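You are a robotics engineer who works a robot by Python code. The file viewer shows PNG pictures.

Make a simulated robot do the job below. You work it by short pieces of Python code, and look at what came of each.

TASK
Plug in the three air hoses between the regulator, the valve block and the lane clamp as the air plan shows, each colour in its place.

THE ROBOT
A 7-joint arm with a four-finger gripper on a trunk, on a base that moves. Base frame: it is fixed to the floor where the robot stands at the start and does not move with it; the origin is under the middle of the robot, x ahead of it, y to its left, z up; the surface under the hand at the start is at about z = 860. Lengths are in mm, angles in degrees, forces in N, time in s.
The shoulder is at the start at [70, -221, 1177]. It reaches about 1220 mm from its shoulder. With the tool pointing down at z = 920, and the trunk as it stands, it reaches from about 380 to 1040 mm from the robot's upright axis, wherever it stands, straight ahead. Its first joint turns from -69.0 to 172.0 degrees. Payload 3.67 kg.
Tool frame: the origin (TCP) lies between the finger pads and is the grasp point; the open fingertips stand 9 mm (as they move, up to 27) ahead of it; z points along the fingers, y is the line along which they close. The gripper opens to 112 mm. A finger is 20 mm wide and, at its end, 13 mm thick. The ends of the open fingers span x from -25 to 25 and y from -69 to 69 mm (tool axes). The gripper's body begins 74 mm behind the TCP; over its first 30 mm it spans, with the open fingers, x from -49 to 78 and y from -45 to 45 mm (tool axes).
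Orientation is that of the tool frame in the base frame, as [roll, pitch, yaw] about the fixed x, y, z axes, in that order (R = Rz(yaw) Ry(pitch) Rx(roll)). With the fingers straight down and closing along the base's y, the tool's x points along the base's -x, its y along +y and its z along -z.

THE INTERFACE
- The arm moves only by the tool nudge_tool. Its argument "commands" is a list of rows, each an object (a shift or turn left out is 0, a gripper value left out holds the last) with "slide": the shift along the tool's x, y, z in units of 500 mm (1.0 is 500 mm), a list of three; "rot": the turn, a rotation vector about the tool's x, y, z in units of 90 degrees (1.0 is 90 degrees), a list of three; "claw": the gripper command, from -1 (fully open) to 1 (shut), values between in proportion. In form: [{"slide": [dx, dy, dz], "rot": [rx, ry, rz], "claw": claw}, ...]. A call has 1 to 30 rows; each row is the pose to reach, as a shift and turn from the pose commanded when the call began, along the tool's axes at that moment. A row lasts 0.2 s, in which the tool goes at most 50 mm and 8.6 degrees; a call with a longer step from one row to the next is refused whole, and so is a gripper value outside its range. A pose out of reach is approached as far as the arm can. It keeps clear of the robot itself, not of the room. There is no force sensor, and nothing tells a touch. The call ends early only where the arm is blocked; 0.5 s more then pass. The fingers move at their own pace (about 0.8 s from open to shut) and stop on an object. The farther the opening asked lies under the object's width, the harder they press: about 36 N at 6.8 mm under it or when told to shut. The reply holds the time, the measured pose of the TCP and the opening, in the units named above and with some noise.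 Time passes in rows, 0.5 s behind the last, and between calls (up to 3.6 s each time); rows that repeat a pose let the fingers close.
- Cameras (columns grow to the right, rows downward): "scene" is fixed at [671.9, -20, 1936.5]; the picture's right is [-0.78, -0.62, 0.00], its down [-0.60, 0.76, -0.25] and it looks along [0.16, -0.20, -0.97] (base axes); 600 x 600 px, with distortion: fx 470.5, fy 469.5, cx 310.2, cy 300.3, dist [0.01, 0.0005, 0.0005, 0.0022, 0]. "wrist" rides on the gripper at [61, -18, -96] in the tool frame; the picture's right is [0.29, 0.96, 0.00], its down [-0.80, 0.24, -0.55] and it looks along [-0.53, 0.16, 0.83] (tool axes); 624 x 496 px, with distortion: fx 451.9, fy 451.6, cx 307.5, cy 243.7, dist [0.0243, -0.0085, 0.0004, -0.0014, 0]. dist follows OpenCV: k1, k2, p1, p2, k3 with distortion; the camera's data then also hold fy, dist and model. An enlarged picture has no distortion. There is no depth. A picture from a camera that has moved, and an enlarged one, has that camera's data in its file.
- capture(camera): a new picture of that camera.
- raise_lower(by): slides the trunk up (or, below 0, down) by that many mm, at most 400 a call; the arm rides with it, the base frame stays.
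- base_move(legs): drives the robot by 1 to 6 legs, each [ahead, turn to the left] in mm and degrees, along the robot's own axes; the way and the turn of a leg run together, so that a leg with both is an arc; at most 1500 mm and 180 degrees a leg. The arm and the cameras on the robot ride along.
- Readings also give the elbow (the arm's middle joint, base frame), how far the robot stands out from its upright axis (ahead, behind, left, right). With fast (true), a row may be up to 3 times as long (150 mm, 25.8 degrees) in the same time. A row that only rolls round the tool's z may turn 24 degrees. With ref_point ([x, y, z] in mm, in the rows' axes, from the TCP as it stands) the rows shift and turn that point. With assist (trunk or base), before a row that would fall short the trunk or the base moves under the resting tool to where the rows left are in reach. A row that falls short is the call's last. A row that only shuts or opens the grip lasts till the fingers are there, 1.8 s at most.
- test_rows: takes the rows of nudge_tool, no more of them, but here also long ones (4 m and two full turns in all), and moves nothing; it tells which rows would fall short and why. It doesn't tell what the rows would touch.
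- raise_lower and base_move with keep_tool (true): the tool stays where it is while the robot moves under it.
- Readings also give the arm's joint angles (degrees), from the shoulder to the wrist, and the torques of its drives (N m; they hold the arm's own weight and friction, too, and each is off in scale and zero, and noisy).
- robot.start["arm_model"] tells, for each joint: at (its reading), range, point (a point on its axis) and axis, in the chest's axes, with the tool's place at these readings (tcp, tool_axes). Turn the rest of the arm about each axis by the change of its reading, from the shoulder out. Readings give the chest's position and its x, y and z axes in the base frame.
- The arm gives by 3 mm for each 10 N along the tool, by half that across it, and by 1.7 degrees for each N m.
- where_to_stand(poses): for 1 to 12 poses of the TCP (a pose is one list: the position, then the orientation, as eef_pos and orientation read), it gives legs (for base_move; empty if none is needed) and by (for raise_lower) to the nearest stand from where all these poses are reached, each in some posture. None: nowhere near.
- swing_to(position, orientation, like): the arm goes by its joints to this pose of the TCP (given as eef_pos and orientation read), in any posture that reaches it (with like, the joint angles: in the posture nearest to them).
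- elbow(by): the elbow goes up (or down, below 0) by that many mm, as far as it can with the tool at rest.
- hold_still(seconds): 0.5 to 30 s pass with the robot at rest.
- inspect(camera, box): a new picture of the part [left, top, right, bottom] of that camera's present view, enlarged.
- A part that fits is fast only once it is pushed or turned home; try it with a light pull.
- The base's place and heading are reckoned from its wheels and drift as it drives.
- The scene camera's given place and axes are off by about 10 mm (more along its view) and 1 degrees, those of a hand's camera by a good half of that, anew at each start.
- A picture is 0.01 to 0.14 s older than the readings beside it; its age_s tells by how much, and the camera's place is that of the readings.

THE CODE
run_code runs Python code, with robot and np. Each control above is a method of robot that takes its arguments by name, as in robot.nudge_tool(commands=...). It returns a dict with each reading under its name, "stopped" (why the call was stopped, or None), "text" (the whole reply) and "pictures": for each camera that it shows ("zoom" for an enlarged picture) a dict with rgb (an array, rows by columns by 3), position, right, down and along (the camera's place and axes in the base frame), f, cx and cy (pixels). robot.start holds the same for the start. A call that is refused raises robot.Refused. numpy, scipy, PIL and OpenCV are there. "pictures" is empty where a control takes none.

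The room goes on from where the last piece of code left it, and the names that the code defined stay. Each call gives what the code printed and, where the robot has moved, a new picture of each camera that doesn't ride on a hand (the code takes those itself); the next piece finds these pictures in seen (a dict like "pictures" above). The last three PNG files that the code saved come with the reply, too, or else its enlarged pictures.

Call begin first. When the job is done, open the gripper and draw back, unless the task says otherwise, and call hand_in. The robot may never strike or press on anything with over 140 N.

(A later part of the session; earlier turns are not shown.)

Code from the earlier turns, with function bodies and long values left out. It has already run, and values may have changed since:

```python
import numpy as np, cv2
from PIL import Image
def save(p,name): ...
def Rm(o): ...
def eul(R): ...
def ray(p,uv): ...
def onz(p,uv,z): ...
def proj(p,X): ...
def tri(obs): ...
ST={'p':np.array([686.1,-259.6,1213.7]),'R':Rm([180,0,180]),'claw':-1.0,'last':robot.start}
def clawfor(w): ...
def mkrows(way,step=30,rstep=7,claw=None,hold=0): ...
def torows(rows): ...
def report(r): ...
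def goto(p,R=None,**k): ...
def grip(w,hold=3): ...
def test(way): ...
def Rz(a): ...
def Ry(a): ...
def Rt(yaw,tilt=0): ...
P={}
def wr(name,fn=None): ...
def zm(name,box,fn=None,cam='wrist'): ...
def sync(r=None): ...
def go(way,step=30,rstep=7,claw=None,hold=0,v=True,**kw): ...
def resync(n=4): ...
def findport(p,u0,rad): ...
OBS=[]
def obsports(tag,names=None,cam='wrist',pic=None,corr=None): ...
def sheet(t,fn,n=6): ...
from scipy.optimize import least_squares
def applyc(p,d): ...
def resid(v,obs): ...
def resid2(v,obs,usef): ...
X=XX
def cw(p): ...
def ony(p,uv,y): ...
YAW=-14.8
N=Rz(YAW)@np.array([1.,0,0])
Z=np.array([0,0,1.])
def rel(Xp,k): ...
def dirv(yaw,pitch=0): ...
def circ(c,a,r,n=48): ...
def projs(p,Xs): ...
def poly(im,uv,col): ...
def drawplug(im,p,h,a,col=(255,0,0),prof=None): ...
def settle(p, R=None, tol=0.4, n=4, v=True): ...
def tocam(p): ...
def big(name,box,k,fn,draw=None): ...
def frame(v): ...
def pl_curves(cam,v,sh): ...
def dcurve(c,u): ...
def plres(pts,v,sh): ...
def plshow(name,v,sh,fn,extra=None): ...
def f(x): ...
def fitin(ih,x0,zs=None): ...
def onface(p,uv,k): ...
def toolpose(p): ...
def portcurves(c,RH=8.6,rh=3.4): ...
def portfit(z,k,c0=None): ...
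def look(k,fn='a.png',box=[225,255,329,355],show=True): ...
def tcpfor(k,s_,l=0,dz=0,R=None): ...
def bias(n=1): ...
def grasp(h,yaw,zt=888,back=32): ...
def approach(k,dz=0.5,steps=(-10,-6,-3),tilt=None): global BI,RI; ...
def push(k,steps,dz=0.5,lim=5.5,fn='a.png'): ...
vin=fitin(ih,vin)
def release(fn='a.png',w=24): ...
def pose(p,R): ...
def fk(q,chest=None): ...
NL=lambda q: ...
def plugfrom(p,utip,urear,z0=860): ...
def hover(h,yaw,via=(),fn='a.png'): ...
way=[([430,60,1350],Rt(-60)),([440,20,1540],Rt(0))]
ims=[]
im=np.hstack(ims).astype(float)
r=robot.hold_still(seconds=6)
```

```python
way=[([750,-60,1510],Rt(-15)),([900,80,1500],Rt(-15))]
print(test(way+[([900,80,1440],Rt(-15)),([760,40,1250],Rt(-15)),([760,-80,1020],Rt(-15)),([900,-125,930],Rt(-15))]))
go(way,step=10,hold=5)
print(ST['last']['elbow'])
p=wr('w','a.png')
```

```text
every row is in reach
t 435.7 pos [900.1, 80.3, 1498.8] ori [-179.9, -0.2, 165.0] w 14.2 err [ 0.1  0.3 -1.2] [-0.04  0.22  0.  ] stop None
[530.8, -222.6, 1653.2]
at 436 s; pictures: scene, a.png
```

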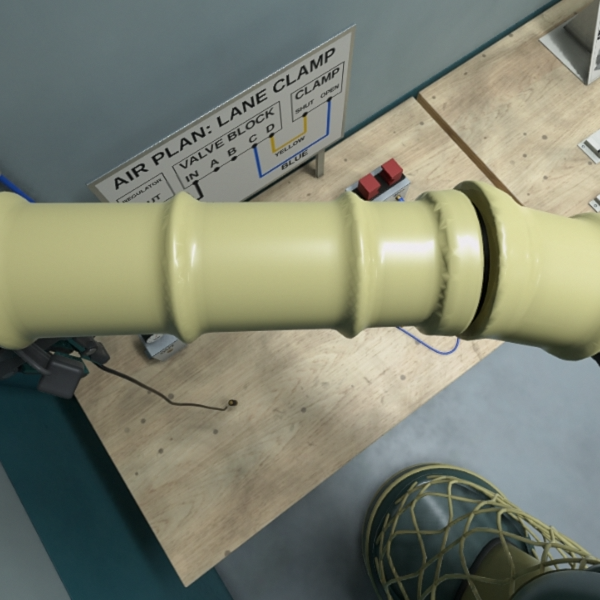

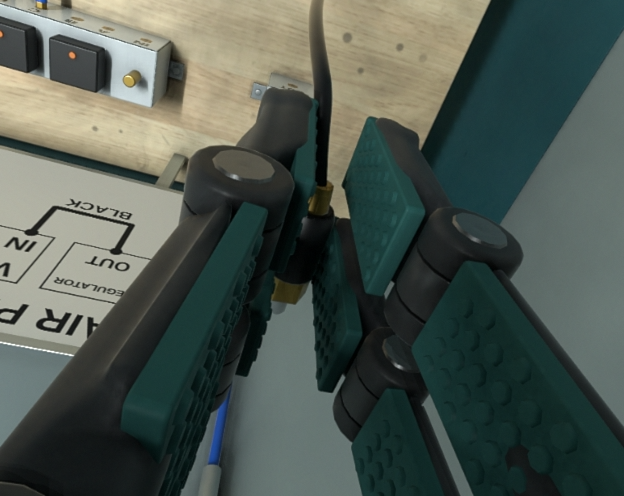

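```python
ims=[]
for p_ in ([950,90,1460],[950,90,1420],[900,80,1390]):
    goto(p_,step=7,hold=3)
    ims.append(zm('sc',[110,300,310,500],cam='scene')['rgb'])
Image.fromarray(np.hstack(ims)).save('a.png')
```

```text
t 442.4 pos [949.4, 91.0, 1458.8] ori [-179.9, -0.2, 165.0] w 14.2 err [-0.6  1.  -1.2] [-0.04  0.22  0.  ] stop None
t 444.3 pos [949.5, 89.4, 1419.8] ori [-179.9, -0.2, 165.0] w 14.2 err [-0.5 -0.6 -0.2] [-0.04  0.22  0.  ] stop None
t 446.9 pos [900.1, 79.2, 1387.1] ori [-179.9, -0.2, 165.0] w 14.2 err [ 0.1 -0.8 -2.9] [-0.04  0.22  0.  ] stop None
at 447 s; pictures: scene, a.png
```

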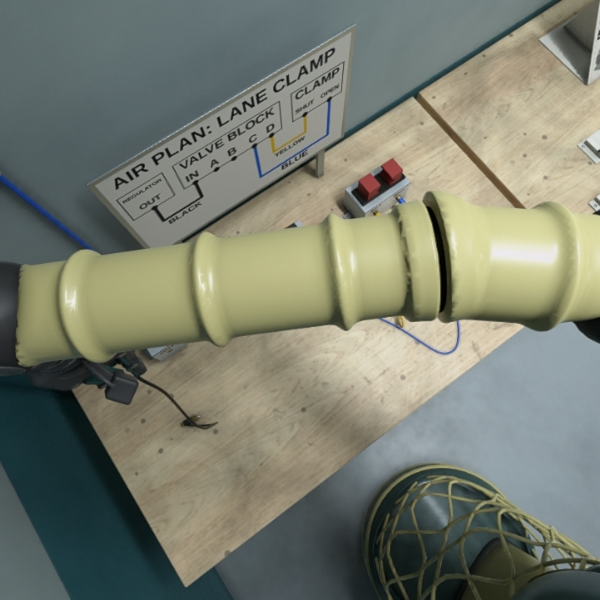

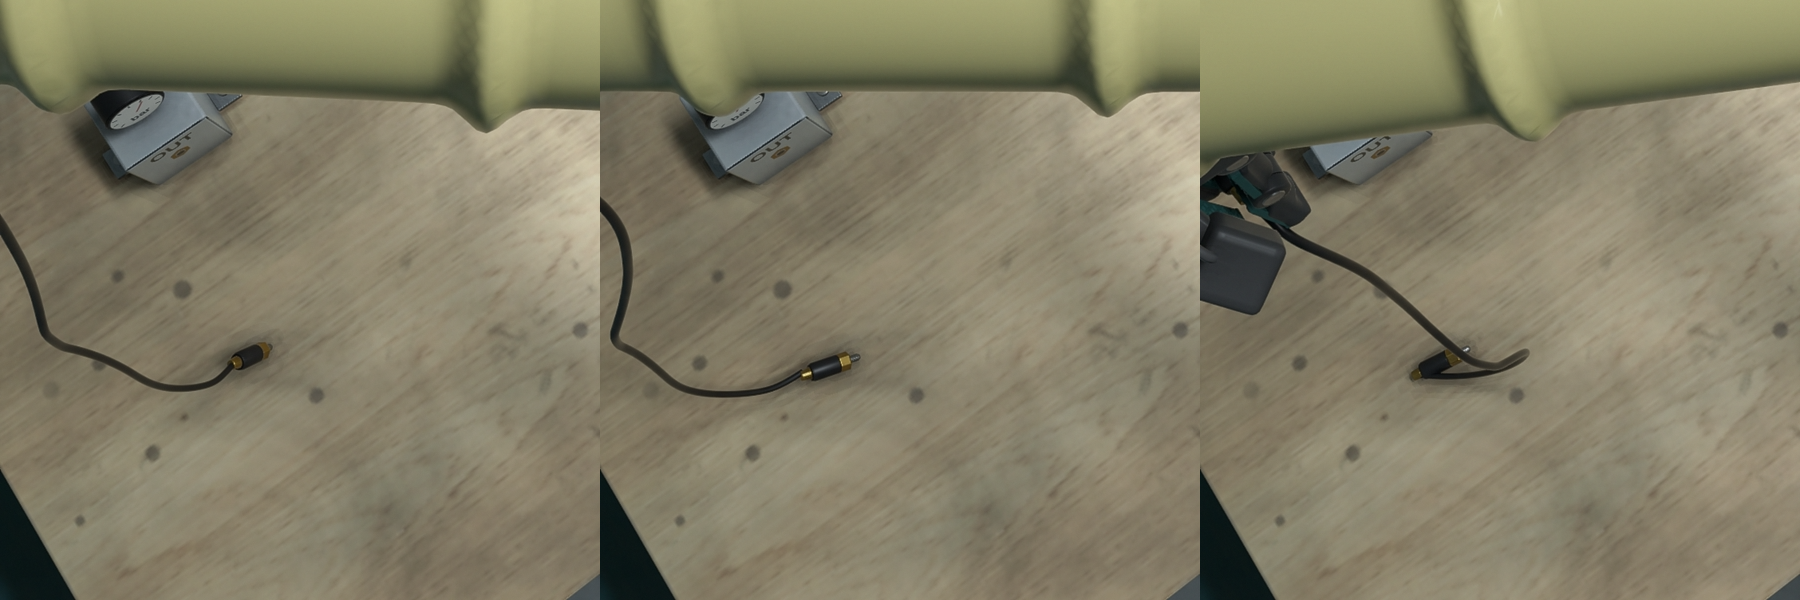

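```python
ims=[]
go([([940,100,1470],Rt(-15)),([975,100,1490],Rt(-15))],step=7,hold=3)
for p_ in ([900,75,1462],[820,45,1430],[760,10,1340]):
    goto(p_,step=7,hold=1)
    ims.append(zm('sc',[110,300,350,540],cam='scene')['rgb'])
Image.fromarray(np.hstack(ims)).save('a.png')
```

```text
t 454.6 pos [974.8, 100.7, 1488.4] ori [-179.9, -0.2, 165.0] w 14.2 err [-0.2  0.7 -1.6] [-0.04  0.22  0.  ] stop None
t 457.6 pos [900.0, 75.8, 1459.9] ori [-179.9, -0.2, 165.1] w 14.2 err [ 0.   0.8 -2.1] [-0.05  0.22  0.1 ] stop None
t 461.1 pos [819.6, 45.8, 1429.7] ori [-179.9, -0.2, 165.1] w 14.2 err [-0.4  0.8 -0.3] [-0.05  0.22  0.1 ] stop None
t 465.1 pos [759.9, 9.1, 1340.5] ori [-179.9, -0.2, 165.0] w 14.2 err [-0.1 -0.9  0.5] [-0.04  0.22  0.  ] stop None
at 465 s; pictures: scene, a.png
```

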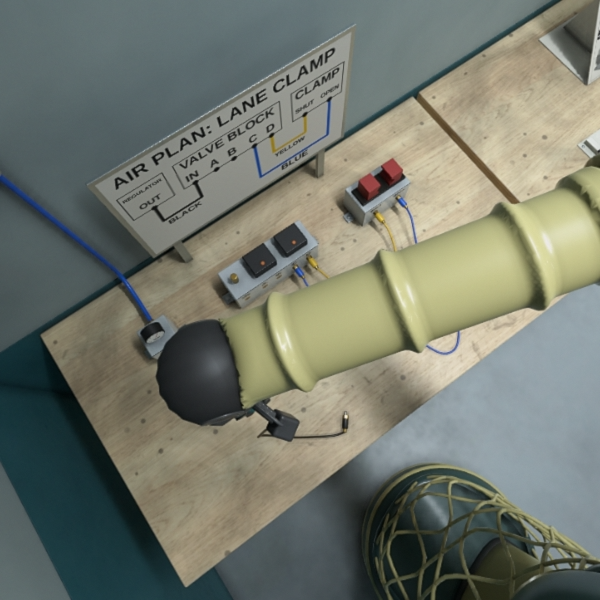

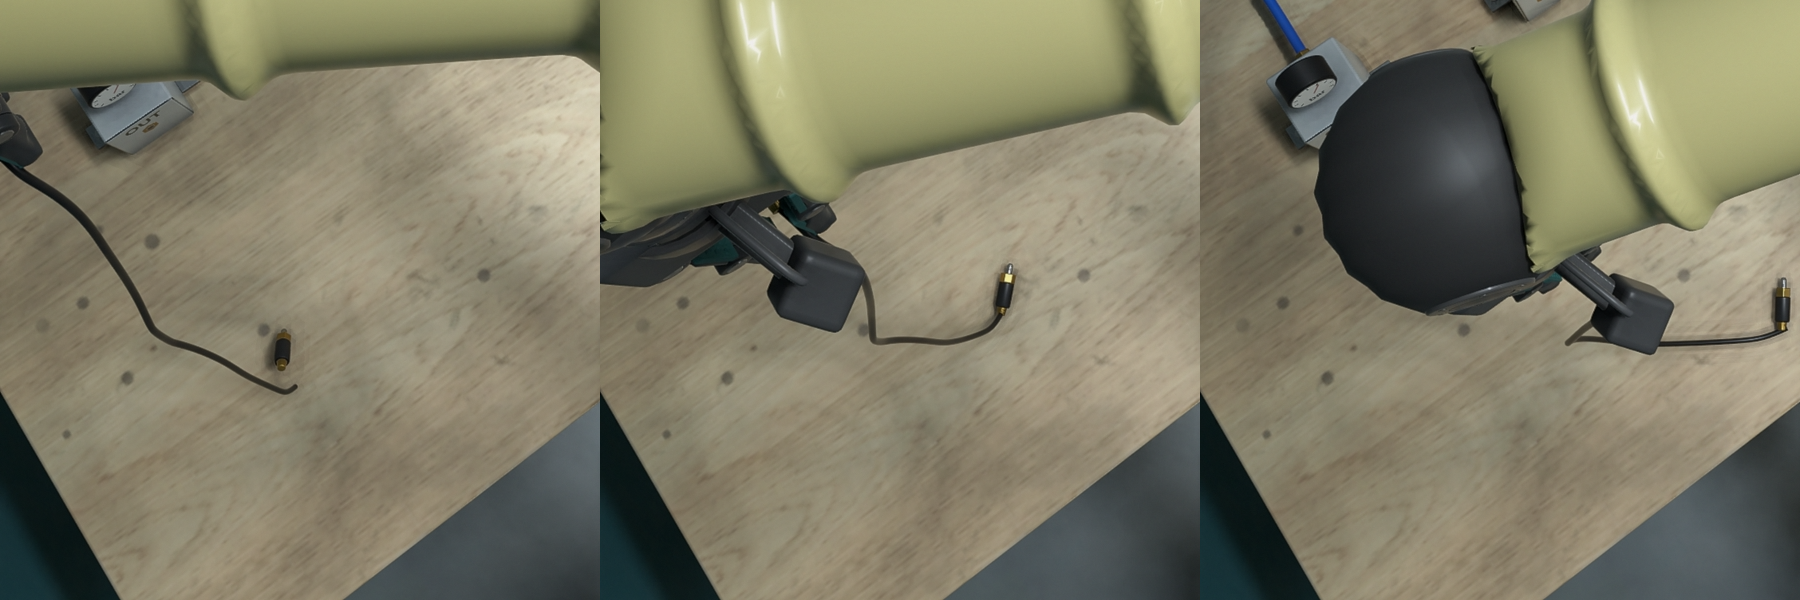

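```python
ims=[]
for p_ in ([880,70,1375],[975,120,1360],[975,130,1280]):
    goto(p_,step=8,hold=1)
    ims.append(zm('sc',[110,270,390,550],cam='scene')['rgb'])
Image.fromarray(np.hstack(ims)).save('a.png')
```

```text
t 470.0 pos [878.7, 70.5, 1375.3] ori [-180.0, -0.2, 165.0] w 14.2 err [-1.3  0.5  0.3] [ 0.05  0.19 -0.  ] stop None
t 473.5 pos [974.5, 119.9, 1358.4] ori [-179.9, -0.2, 165.0] w 14.2 err [-0.5 -0.1 -1.6] [-0.04  0.22  0.  ] stop None
t 476.3 pos [973.8, 130.2, 1279.0] ori [-179.9, -0.2, 165.0] w 14.2 err [-1.2  0.2 -1. ] [-0.04  0.22  0.  ] stop None
at 476 s; pictures: scene, a.png
```

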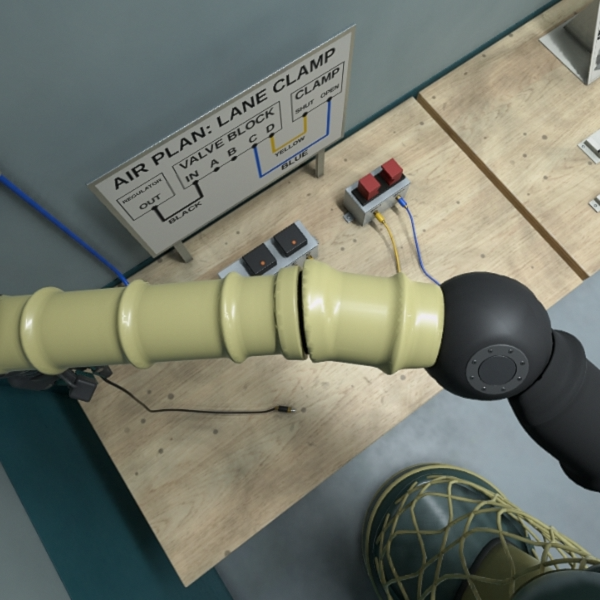

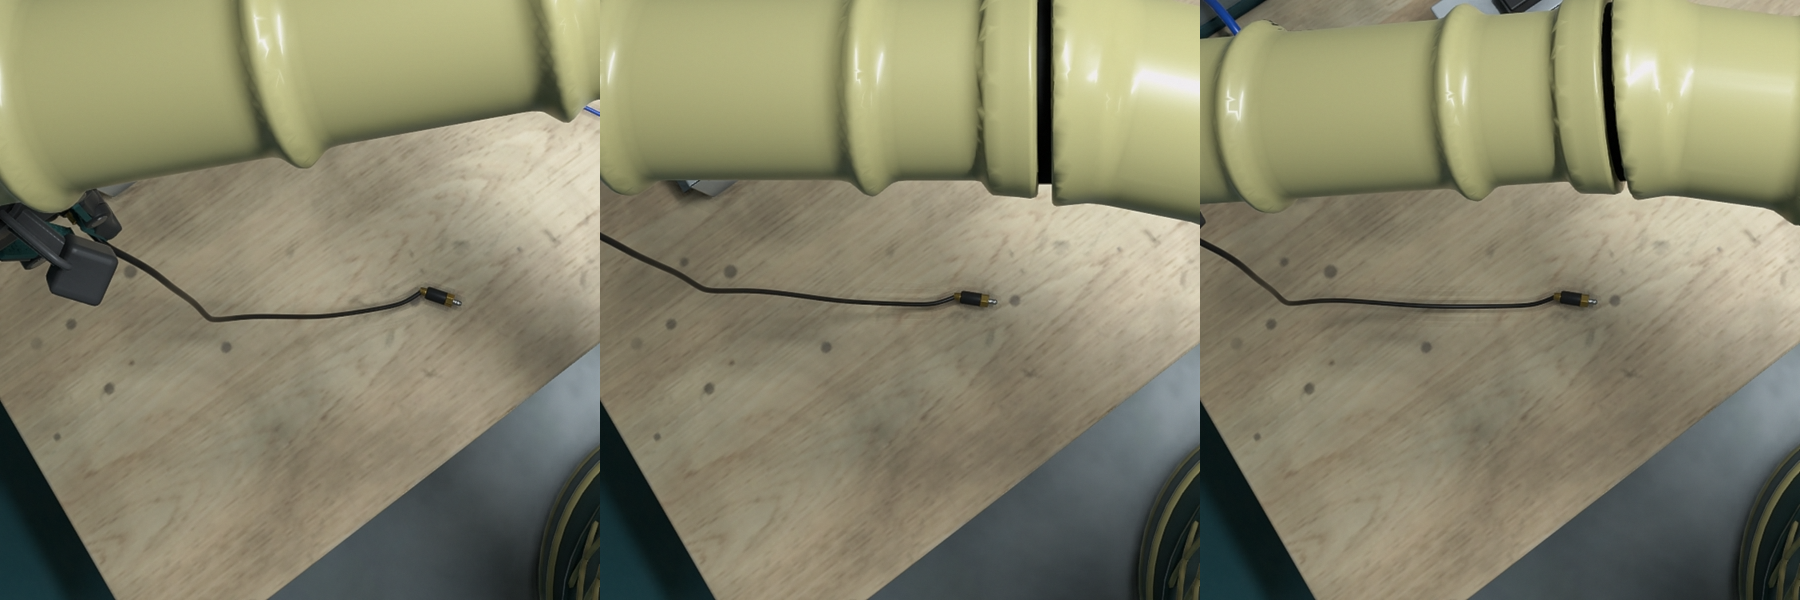

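```python
ims=[]
goto([960,135,1250],step=8)
r=robot.raise_lower(by=-150); resync(2); print(r['elbow'],r['trunk travel left (down, up)'])
ims.append(zm('sc',[110,270,390,550],cam='scene')['rgb'])
for p_ in ([945,120,1020],[925,95,960]):
    goto(p_,Rt(YAW),step=8,hold=1)
    ims.append(zm('sc',[110,270,390,550],cam='scene')['rgb'])
Image.fromarray(np.hstack(ims)).save('a.png'); wr('w','b.png'); print(ST['last']['elbow'],ST['last']['joint angles'])
```

```text
t 477.5 pos [959.7, 134.6, 1250.5] ori [-179.9, -0.2, 165.1] w 14.2 err [-0.3 -0.4  0.5] [-0.05  0.22  0.1 ] stop None
[600.8, -179.1, 1386.1] [-625.0, 215.0]
t 483.8 pos [945.3, 120.1, 1020.6] ori [-179.9, -0.2, 165.0] w 14.2 err [0.3 0.1 0.6] [-0.05  0.22 -0.2 ] stop None
t 486.1 pos [925.9, 94.3, 961.0] ori [-179.9, -0.2, 165.0] w 14.2 err [ 0.9 -0.7  1. ] [-0.05  0.22 -0.2 ] stop None
[614.1, -224.6, 1354.3] [112.7, 7.4, 49.4, 70.7, -53.1, -66.3, 64.4]
at 487 s; pictures: scene, a.png, b.png
```

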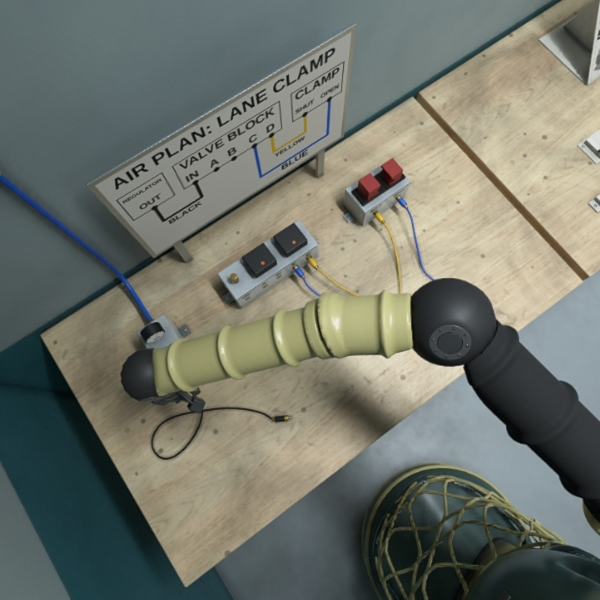

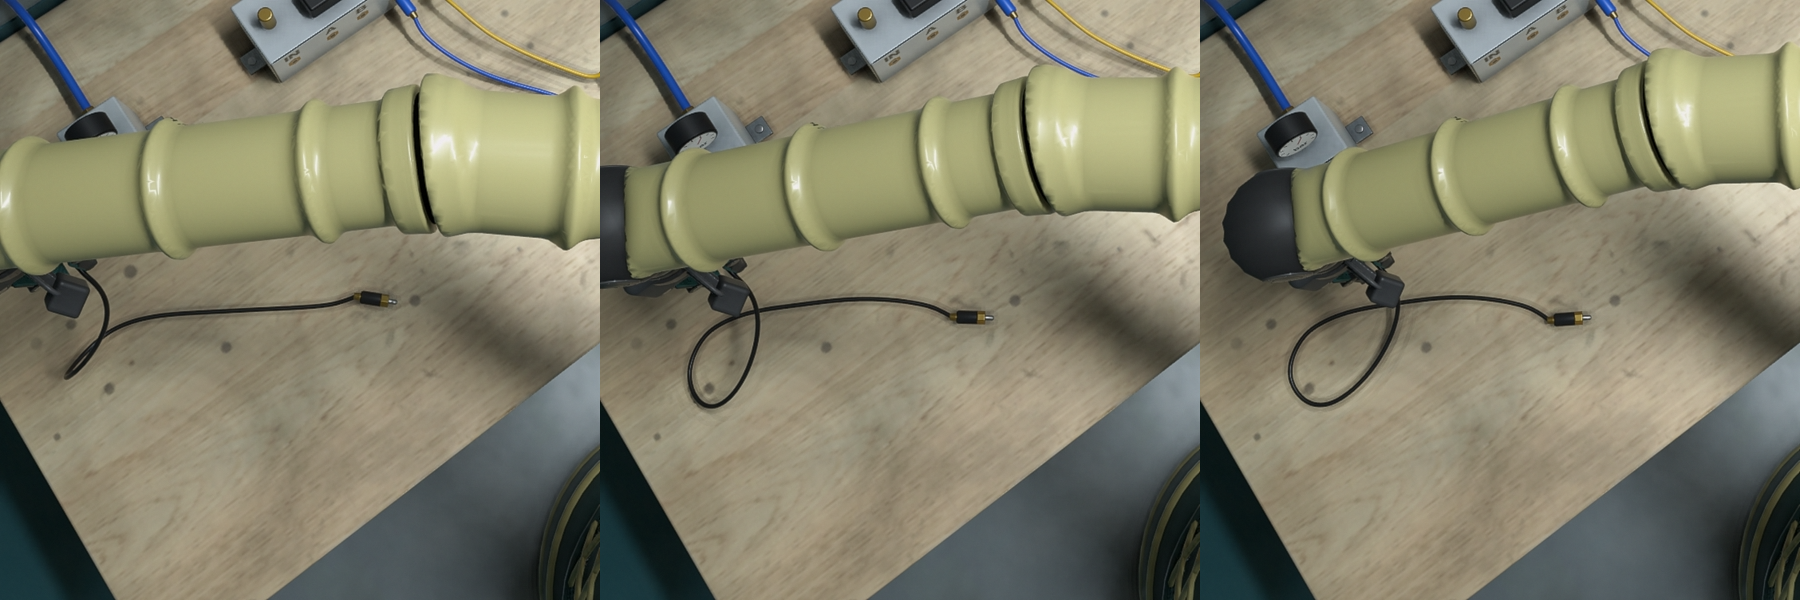

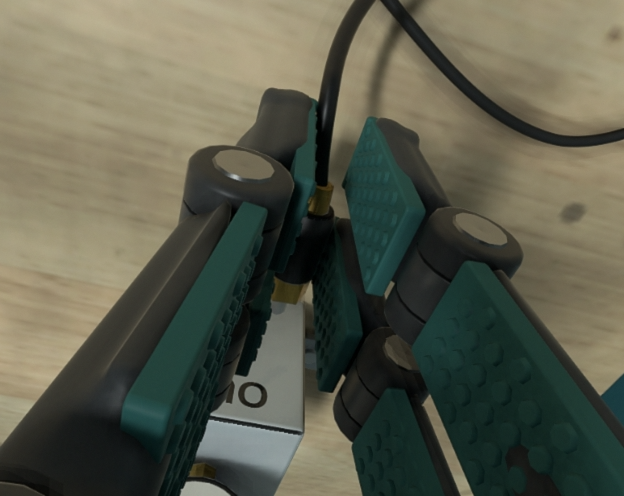

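```python
ims=[]
for p_,y_ in (([850,60,1000],-30),([800,-60,1000],-45),([830,-150,1000],-40)):
    goto(p_,Rt(y_),step=8,rstep=3,hold=2)
    ims.append(zm('sc',[110,270,390,550],cam='scene')['rgb'])
Image.fromarray(np.hstack(ims)).save('a.png'); wr('w','b.png'); print(ST['last']['elbow'],ST['last']['joint angles'])
```

```text
t 493.8 pos [851.4, 59.5, 1000.7] ori [-180.0, 0.3, 149.9] w 14.2 err [ 1.4 -0.5  0.7] [-0.15 -0.26 -0.1 ] stop None
t 497.6 pos [799.7, -60.8, 999.6] ori [179.6, 0.1, 135.1] w 14.2 err [-0.3 -0.8 -0.4] [ 0.21 -0.35  0.1 ] stop None
t 500.5 pos [830.4, -150.8, 1000.5] ori [179.8, 0.1, 140.0] w 14.2 err [ 0.4 -0.8  0.5] [ 0.09 -0.21  0.  ] stop None
[509.5, -429.8, 1448.2] [129.6, 29.6, 36.5, 98.4, -55.7, -59.2, 85.2]
at 502 s; pictures: scene, a.png, b.png
```

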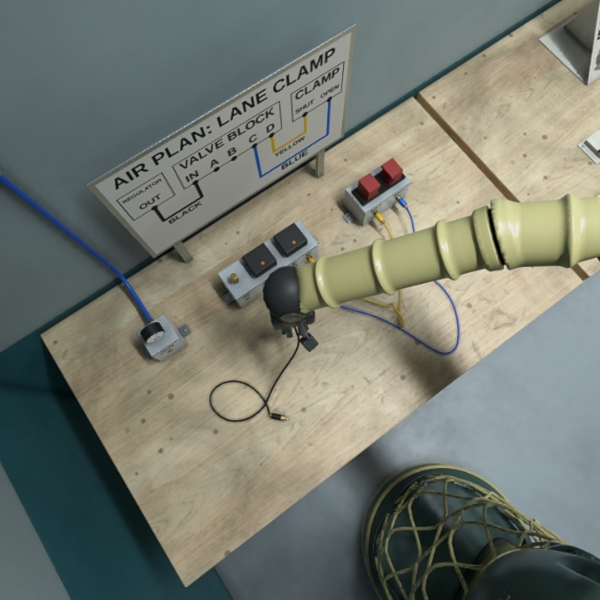

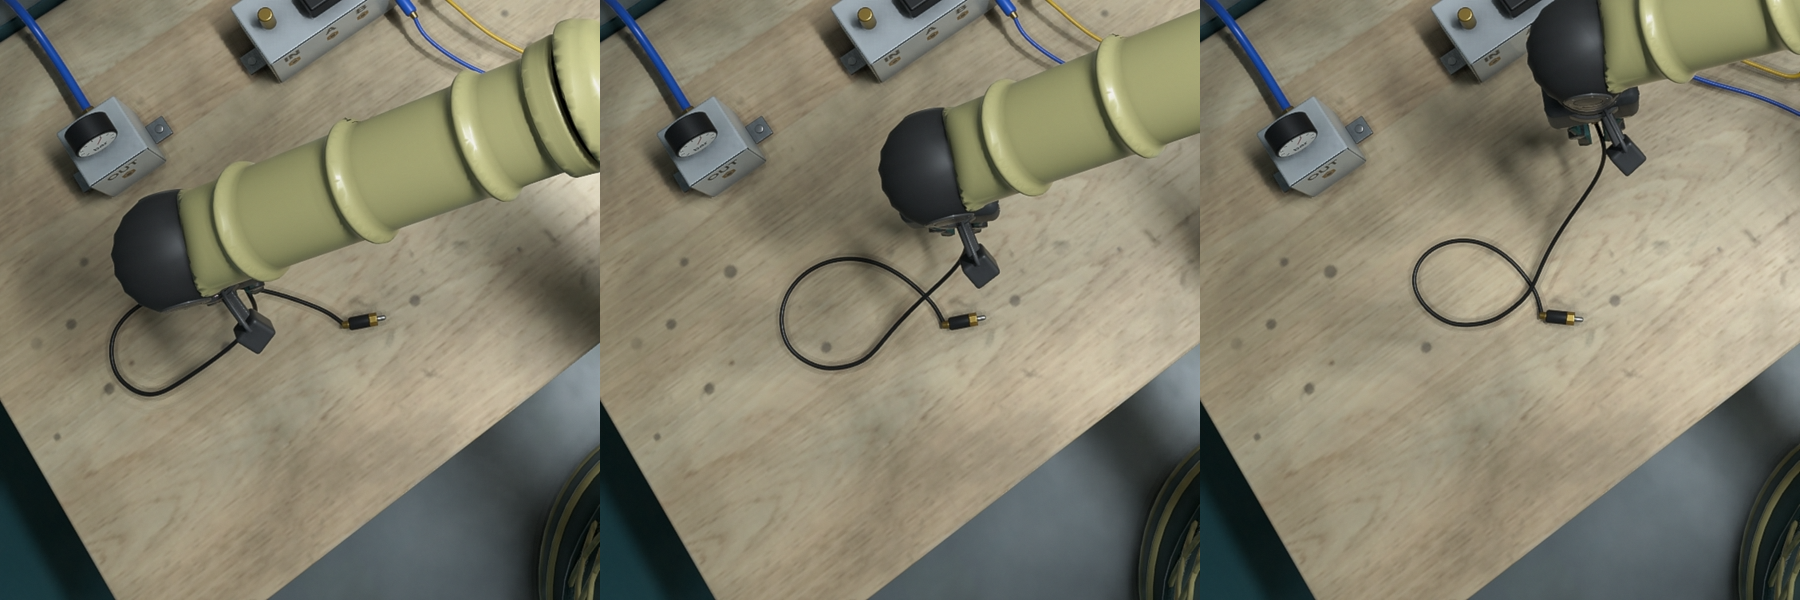

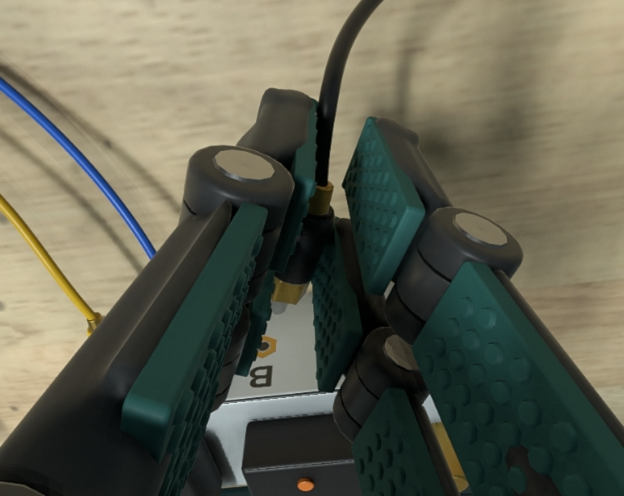

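```python
ims=[]
go([([760,-60,1100],Rt(-30)),([790,0,1250],Rt(0))],step=10,rstep=3)
ims.append(zm('sc',[110,270,390,550],cam='scene')['rgb'])
r=robot.raise_lower(by=150); resync(2)
way=[([850,60,1500],Rt(30)),([900,110,1505],Rt(60))]; print(test(way))
go(way,step=6,rstep=2,hold=8)
ims.append(zm('sc',[110,270,390,550],cam='scene')['rgb'])
r=robot.hold_still(seconds=8)
ims.append(zm('sc',[110,270,390,550],cam='scene')['rgb'])
Image.fromarray(np.hstack(ims)).save('a.png'); print(ST['last']['elbow'],ST['last']['joint angles'])
```

```text
t 512.9 pos [790.3, 0.1, 1250.5] ori [179.9, 0.1, -180.0] w 14.2 err [0.3 0.1 0.5] [ 0.1 -0.1  0. ] stop None
every row is in reach
t 526.2 pos [900.8, 111.4, 1505.2] ori [179.9, 0.0, -119.9] w 14.2 err [0.8 1.4 0.2] [0.05 0.09 0.1 ] stop None
[553.5, -201.8, 1624.2] [126.1, 5.4, 68.9, 52.2, -51.7, -99.9, -14.2]
at 534 s; pictures: scene, a.png
```

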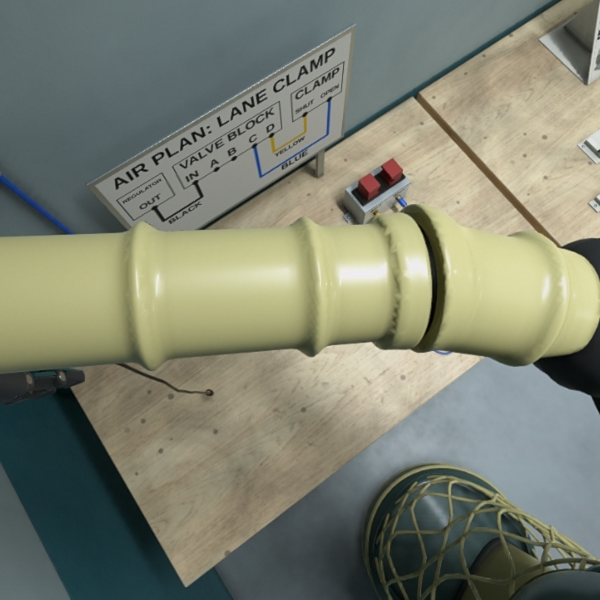

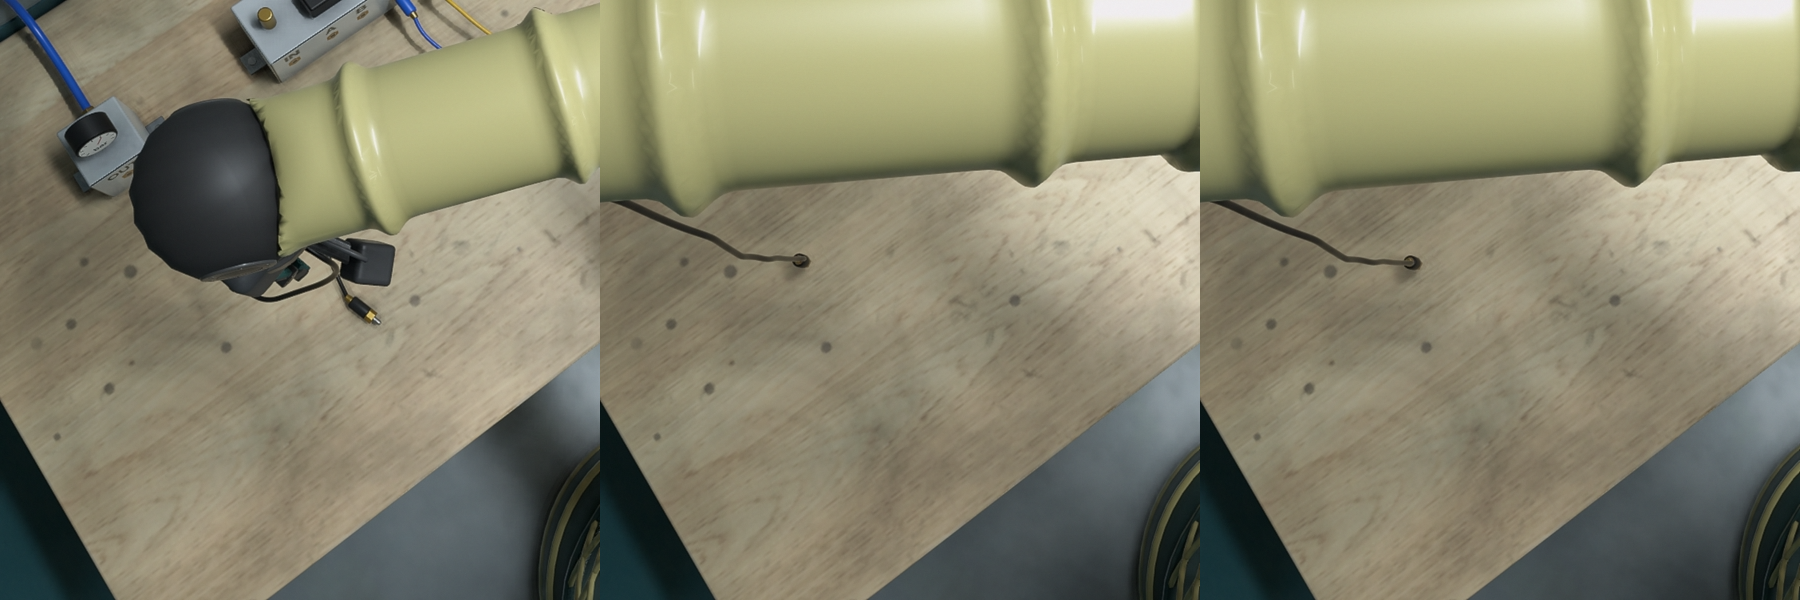

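```python
ims=[]
goto([925,150,1490],step=5,hold=2)
for p_ in ([870,140,1455],[810,120,1420],[780,80,1330]):
    goto(p_,step=7,hold=3)
    ims.append(zm('sc',[110,270,390,550],cam='scene')['rgb'])
Image.fromarray(np.hstack(ims)).save('a.png'); wr('w','b.png')
```

```text
t 540.8 pos [923.5, 151.7, 1490.1] ori [179.9, 0.0, -119.9] w 14.2 err [-1.5  1.7  0.1] [0.05 0.09 0.1 ] stop None
t 543.6 pos [868.4, 141.1, 1455.4] ori [179.9, 0.0, -119.9] w 14.2 err [-1.6  1.1  0.4] [0.05 0.09 0.1 ] stop None
t 546.6 pos [809.4, 121.2, 1421.0] ori [179.9, 0.0, -119.9] w 14.2 err [-0.6  1.2  1. ] [0.05 0.09 0.1 ] stop None
t 550.4 pos [779.3, 81.5, 1331.8] ori [179.9, 0.0, -119.9] w 14.2 err [-0.7  1.5  1.8] [0.05 0.09 0.1 ] stop None
at 551 s; pictures: scene, a.png, b.png
```

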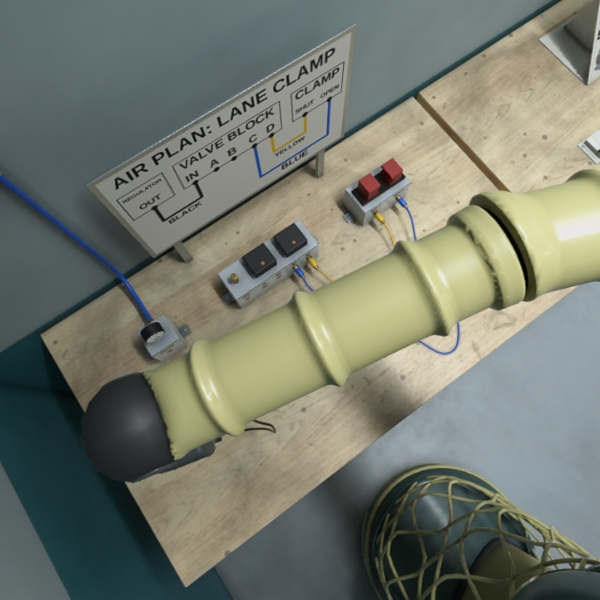

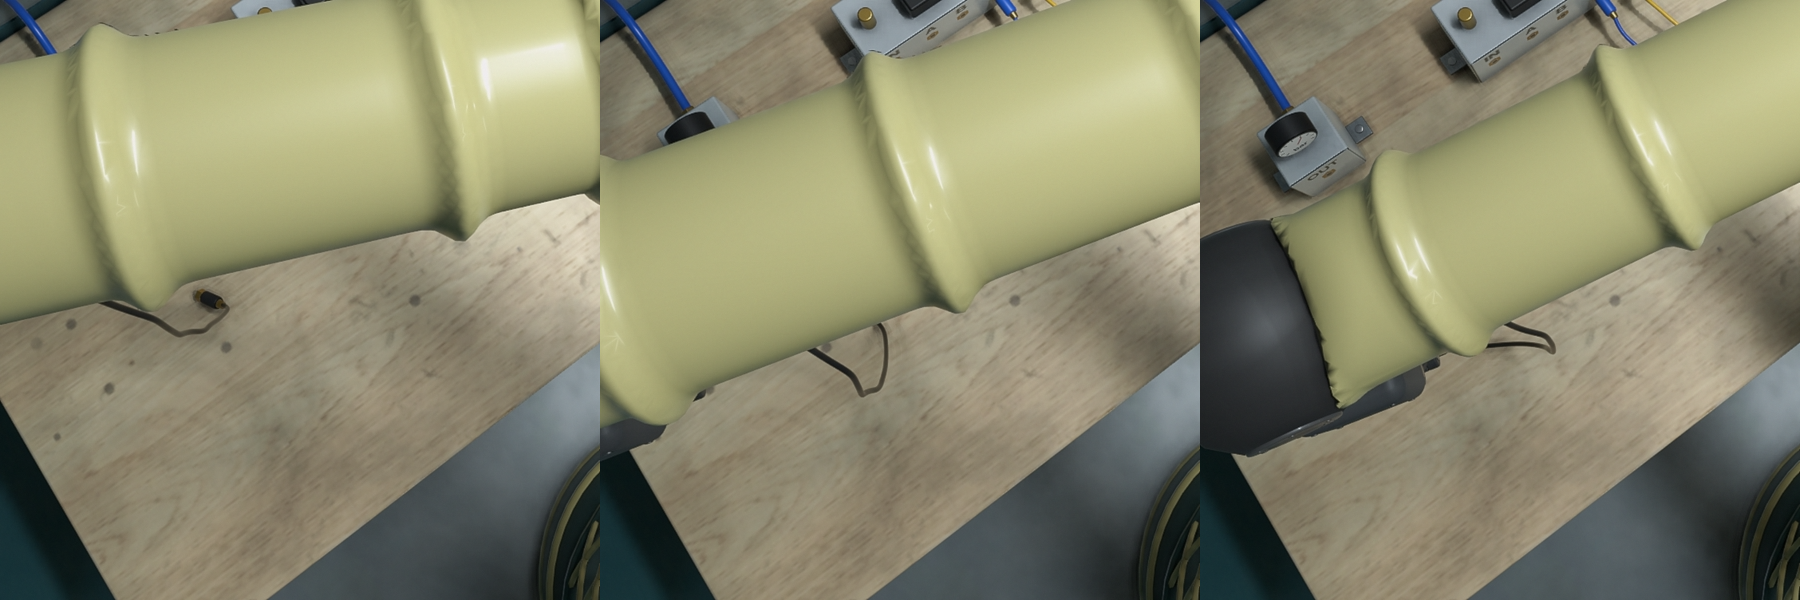

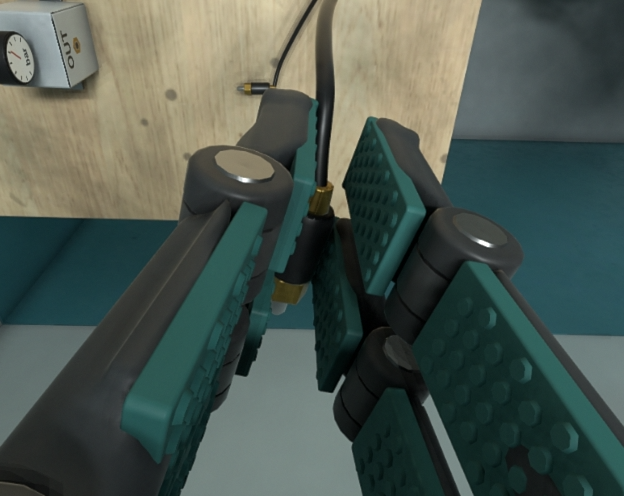

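```python
ims=[]
goto([760,-30,1280],Rt(45),step=8,rstep=3,hold=1)
ims.append(zm('sc',[110,270,390,550],cam='scene')['rgb'])
goto([770,-110,1240],Rt(30),step=8,rstep=3,hold=1)
r=robot.raise_lower(by=-150); resync(2)
ims.append(zm('sc',[110,270,390,550],cam='scene')['rgb'])
goto([850,-120,990],Rt(0),step=8,rstep=3,hold=1)
ims.append(zm('sc',[110,270,390,550],cam='scene')['rgb'])
Image.fromarray(np.hstack(ims)).save('a.png'); wr('w','b.png')
```

```text
t 554.4 pos [759.6, -29.6, 1279.4] ori [180.0, -0.5, -134.7] w 14.2 err [-0.4  0.4 -0.6] [-0.35  0.35  0.3 ] stop None
t 557.5 pos [768.0, -109.1, 1241.7] ori [179.9, -0.1, -149.9] w 14.2 err [-2.   0.9  1.7] [0.04 0.14 0.1 ] stop None
t 565.0 pos [849.1, -120.6, 990.4] ori [180.0, 0.3, -179.9] w 14.2 err [-0.9 -0.6  0.4] [ 0.  -0.3  0.1] stop None
at 565 s; pictures: scene, a.png, b.png
```

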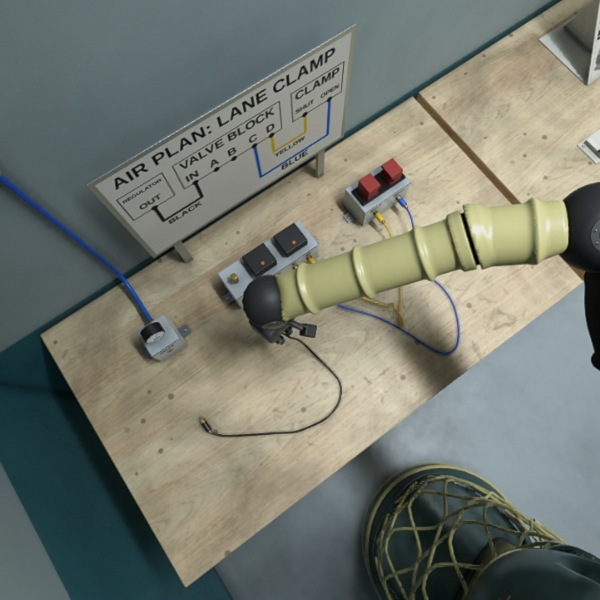

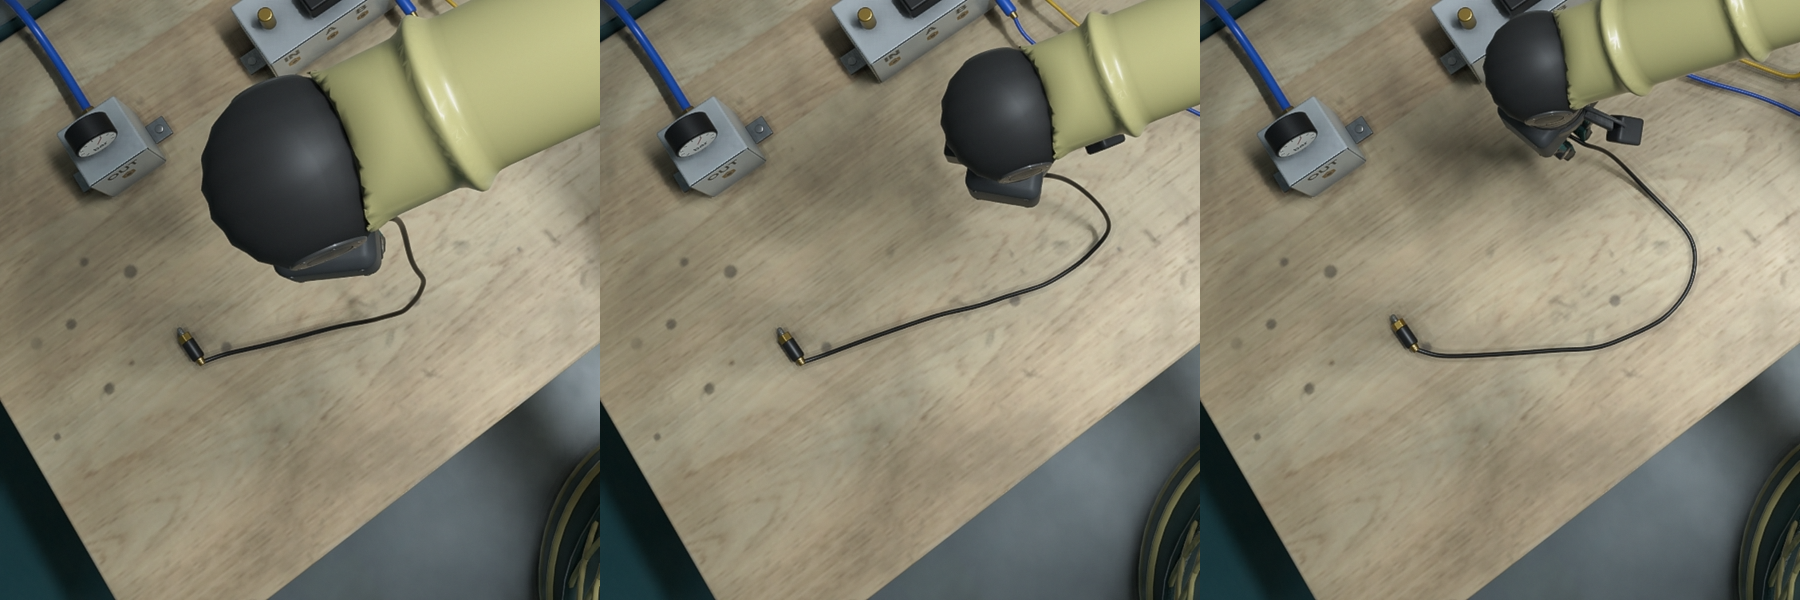

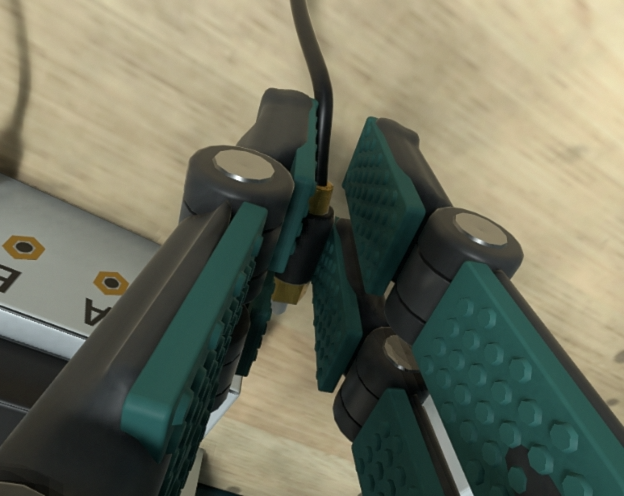

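```python
OBS.clear(); t=[]
t+=obsports('r0',['A','B','IN'])
for i,(p_,R_) in enumerate([([850,-90,975],Rt(5)),([840,-190,975],Rt(-30)),([860,-110,960],Rt(15)),([850,-200,990],Rt(-45)),([850,-130,970],Rt(YAW))]):
    goto(p_,R_,step=15,rstep=5,hold=2,v=False); t+=obsports('r%d'%(i+1),['A','B','IN','OUT'])
sheet(t,'a.png',6); save(P['r5'],'b.png')
X0={k:v.copy() for k,v in X.items()}
def tf(v,q): return X0['IN']+Rz(v[3])@(q-X0['IN'])+v[:3]
def f(v):
    out=[]
    for o in OBS:
        q=cw(o['p']); oo,vv=ray(q,o['uv']); e=tf(v,X0[o['k']])-oo; e=e-(e@vv)*vv; out+=[e@q['right'],e@q['down']]
    return np.r_[out,v[2]/1.0,v[3]/1.0]
s5=least_squares(f,np.zeros(4),loss='soft_l1'); print(s5.x, s5.fun)
```

```text
r0 ['A', 'B']
r1 ['A']
r2 ['B']
r3 []
r4 ['IN']
r5 ['IN']
[ 0.89  0.91 -0.1   0.19] [-0.   -0.55 -0.1  -0.52  0.56  0.26 -0.31  0.57  0.16  0.35  0.23  0.06 -0.1   0.19]
at 576 s; pictures: scene, a.png, b.png
```

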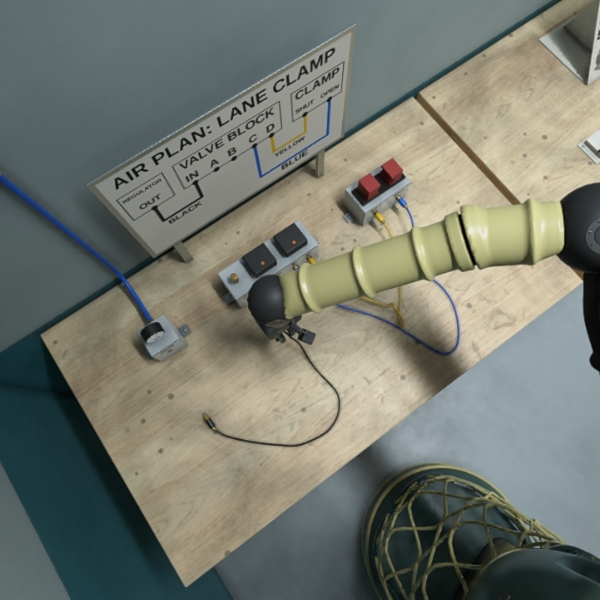

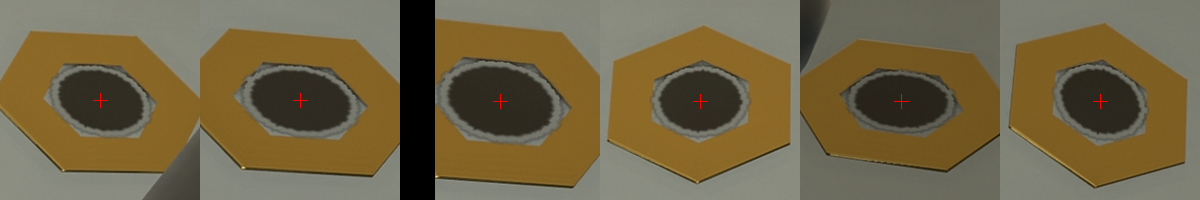

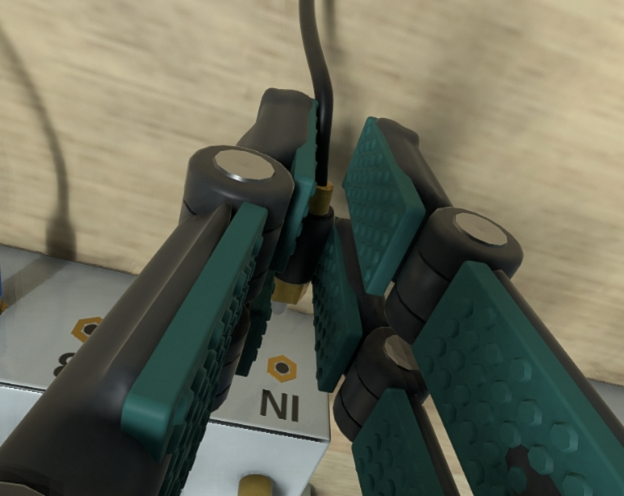

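```python
X={k:tf(s5.x*[1,1,1,0],v) for k,v in X0.items()}
goto(X['IN']-N*62+Z*23,Rt(YAW,1),step=12,hold=1)
z=zm('ih2',[235,245,339,345]); big('ih2',[200,120,460,360],4,'b.png')
```

```text
t 577.8 pos [906.6, -123.0, 927.5] ori [-179.9, 1.0, 165.3] w 14.2 err [-0.37  0.9  -0.46] [-0.1   0.03  0.1 ] stop None
at 578 s; pictures: scene, b.png
```

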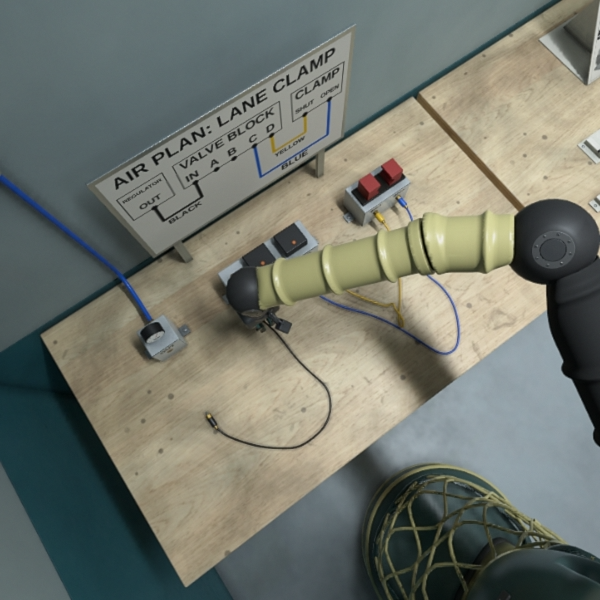

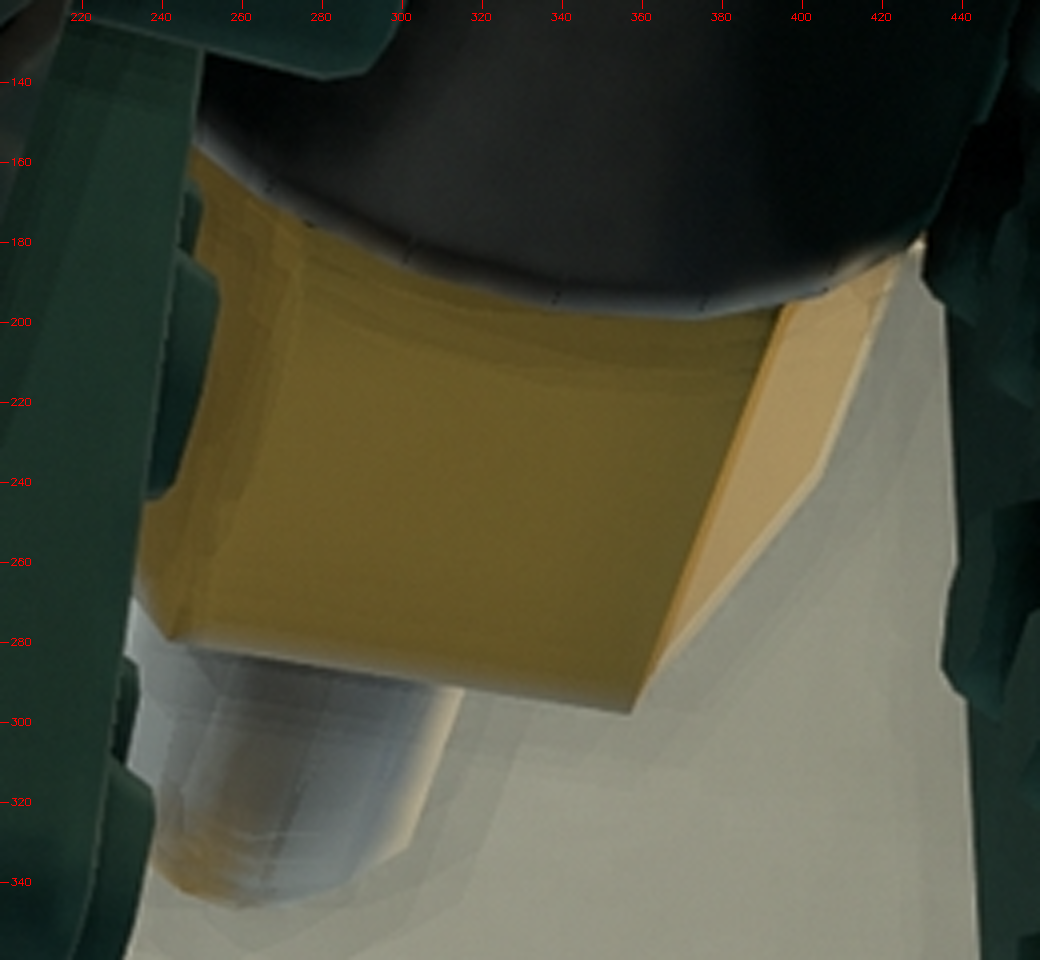

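```python
ih={'ih2':dict(V1=[(242,280)],V2=[(358,298)],V3=[(406,238)],E1=[(277,176)],E2=[(396,196)],E3=[(425,185)],arc=[(249,157),(266,169),(301,186),(338,198),(375,200),(406,193)],stemR=[(316,292),(302,332)],tip=[(248,343),(261,347)])}
vin=fitin(ih,vin)
approach('IN',dz=0.3,steps=(-12,-8,-4))
```

```text
pose [-29.94   0.37  19.31   0.13   0.04   5.33] sd [0.48 0.12 0.55 0.17 0.24 0.31] rms 0.5394412800575992 tip [-39.25   0.39  19.3 ]
tip [-11.35  -1.33   0.85] | bias [ 0.09 -0.41  0.14] cam [ 0.67 -1.02  0.11] read [ 0.19 -1.44  0.54] nE 47 ori [-179.8, -0.1, 164.8] tq [45.88, -5.57, 7.35, -9.35, -0.33, 0.17, 0.03]
tip [-8.59 -1.02  0.9 ] | bias [-0.46 -1.29  0.81] cam [-0.22 -2.32  0.78] read [ 0.11 -2.39  1.25] nE 45 ori [-179.8, -0.1, 164.8] tq [46.89, -5.12, 6.61, -9.13, -0.4, 0.41, 0.09]
tip [-3.48  0.42 -0.11] | bias [ 0.25 -0.46  0.19] cam [ 0.42 -0.46  0.42] read [ 0.69 -0.11  0.59] nE 37 ori [-179.8, -0.1, 164.8] tq [46.89, -6.21, 6.62, -8.93, -0.37, 0.31, 0.02]
at 582 s; pictures: scene, a.png
```

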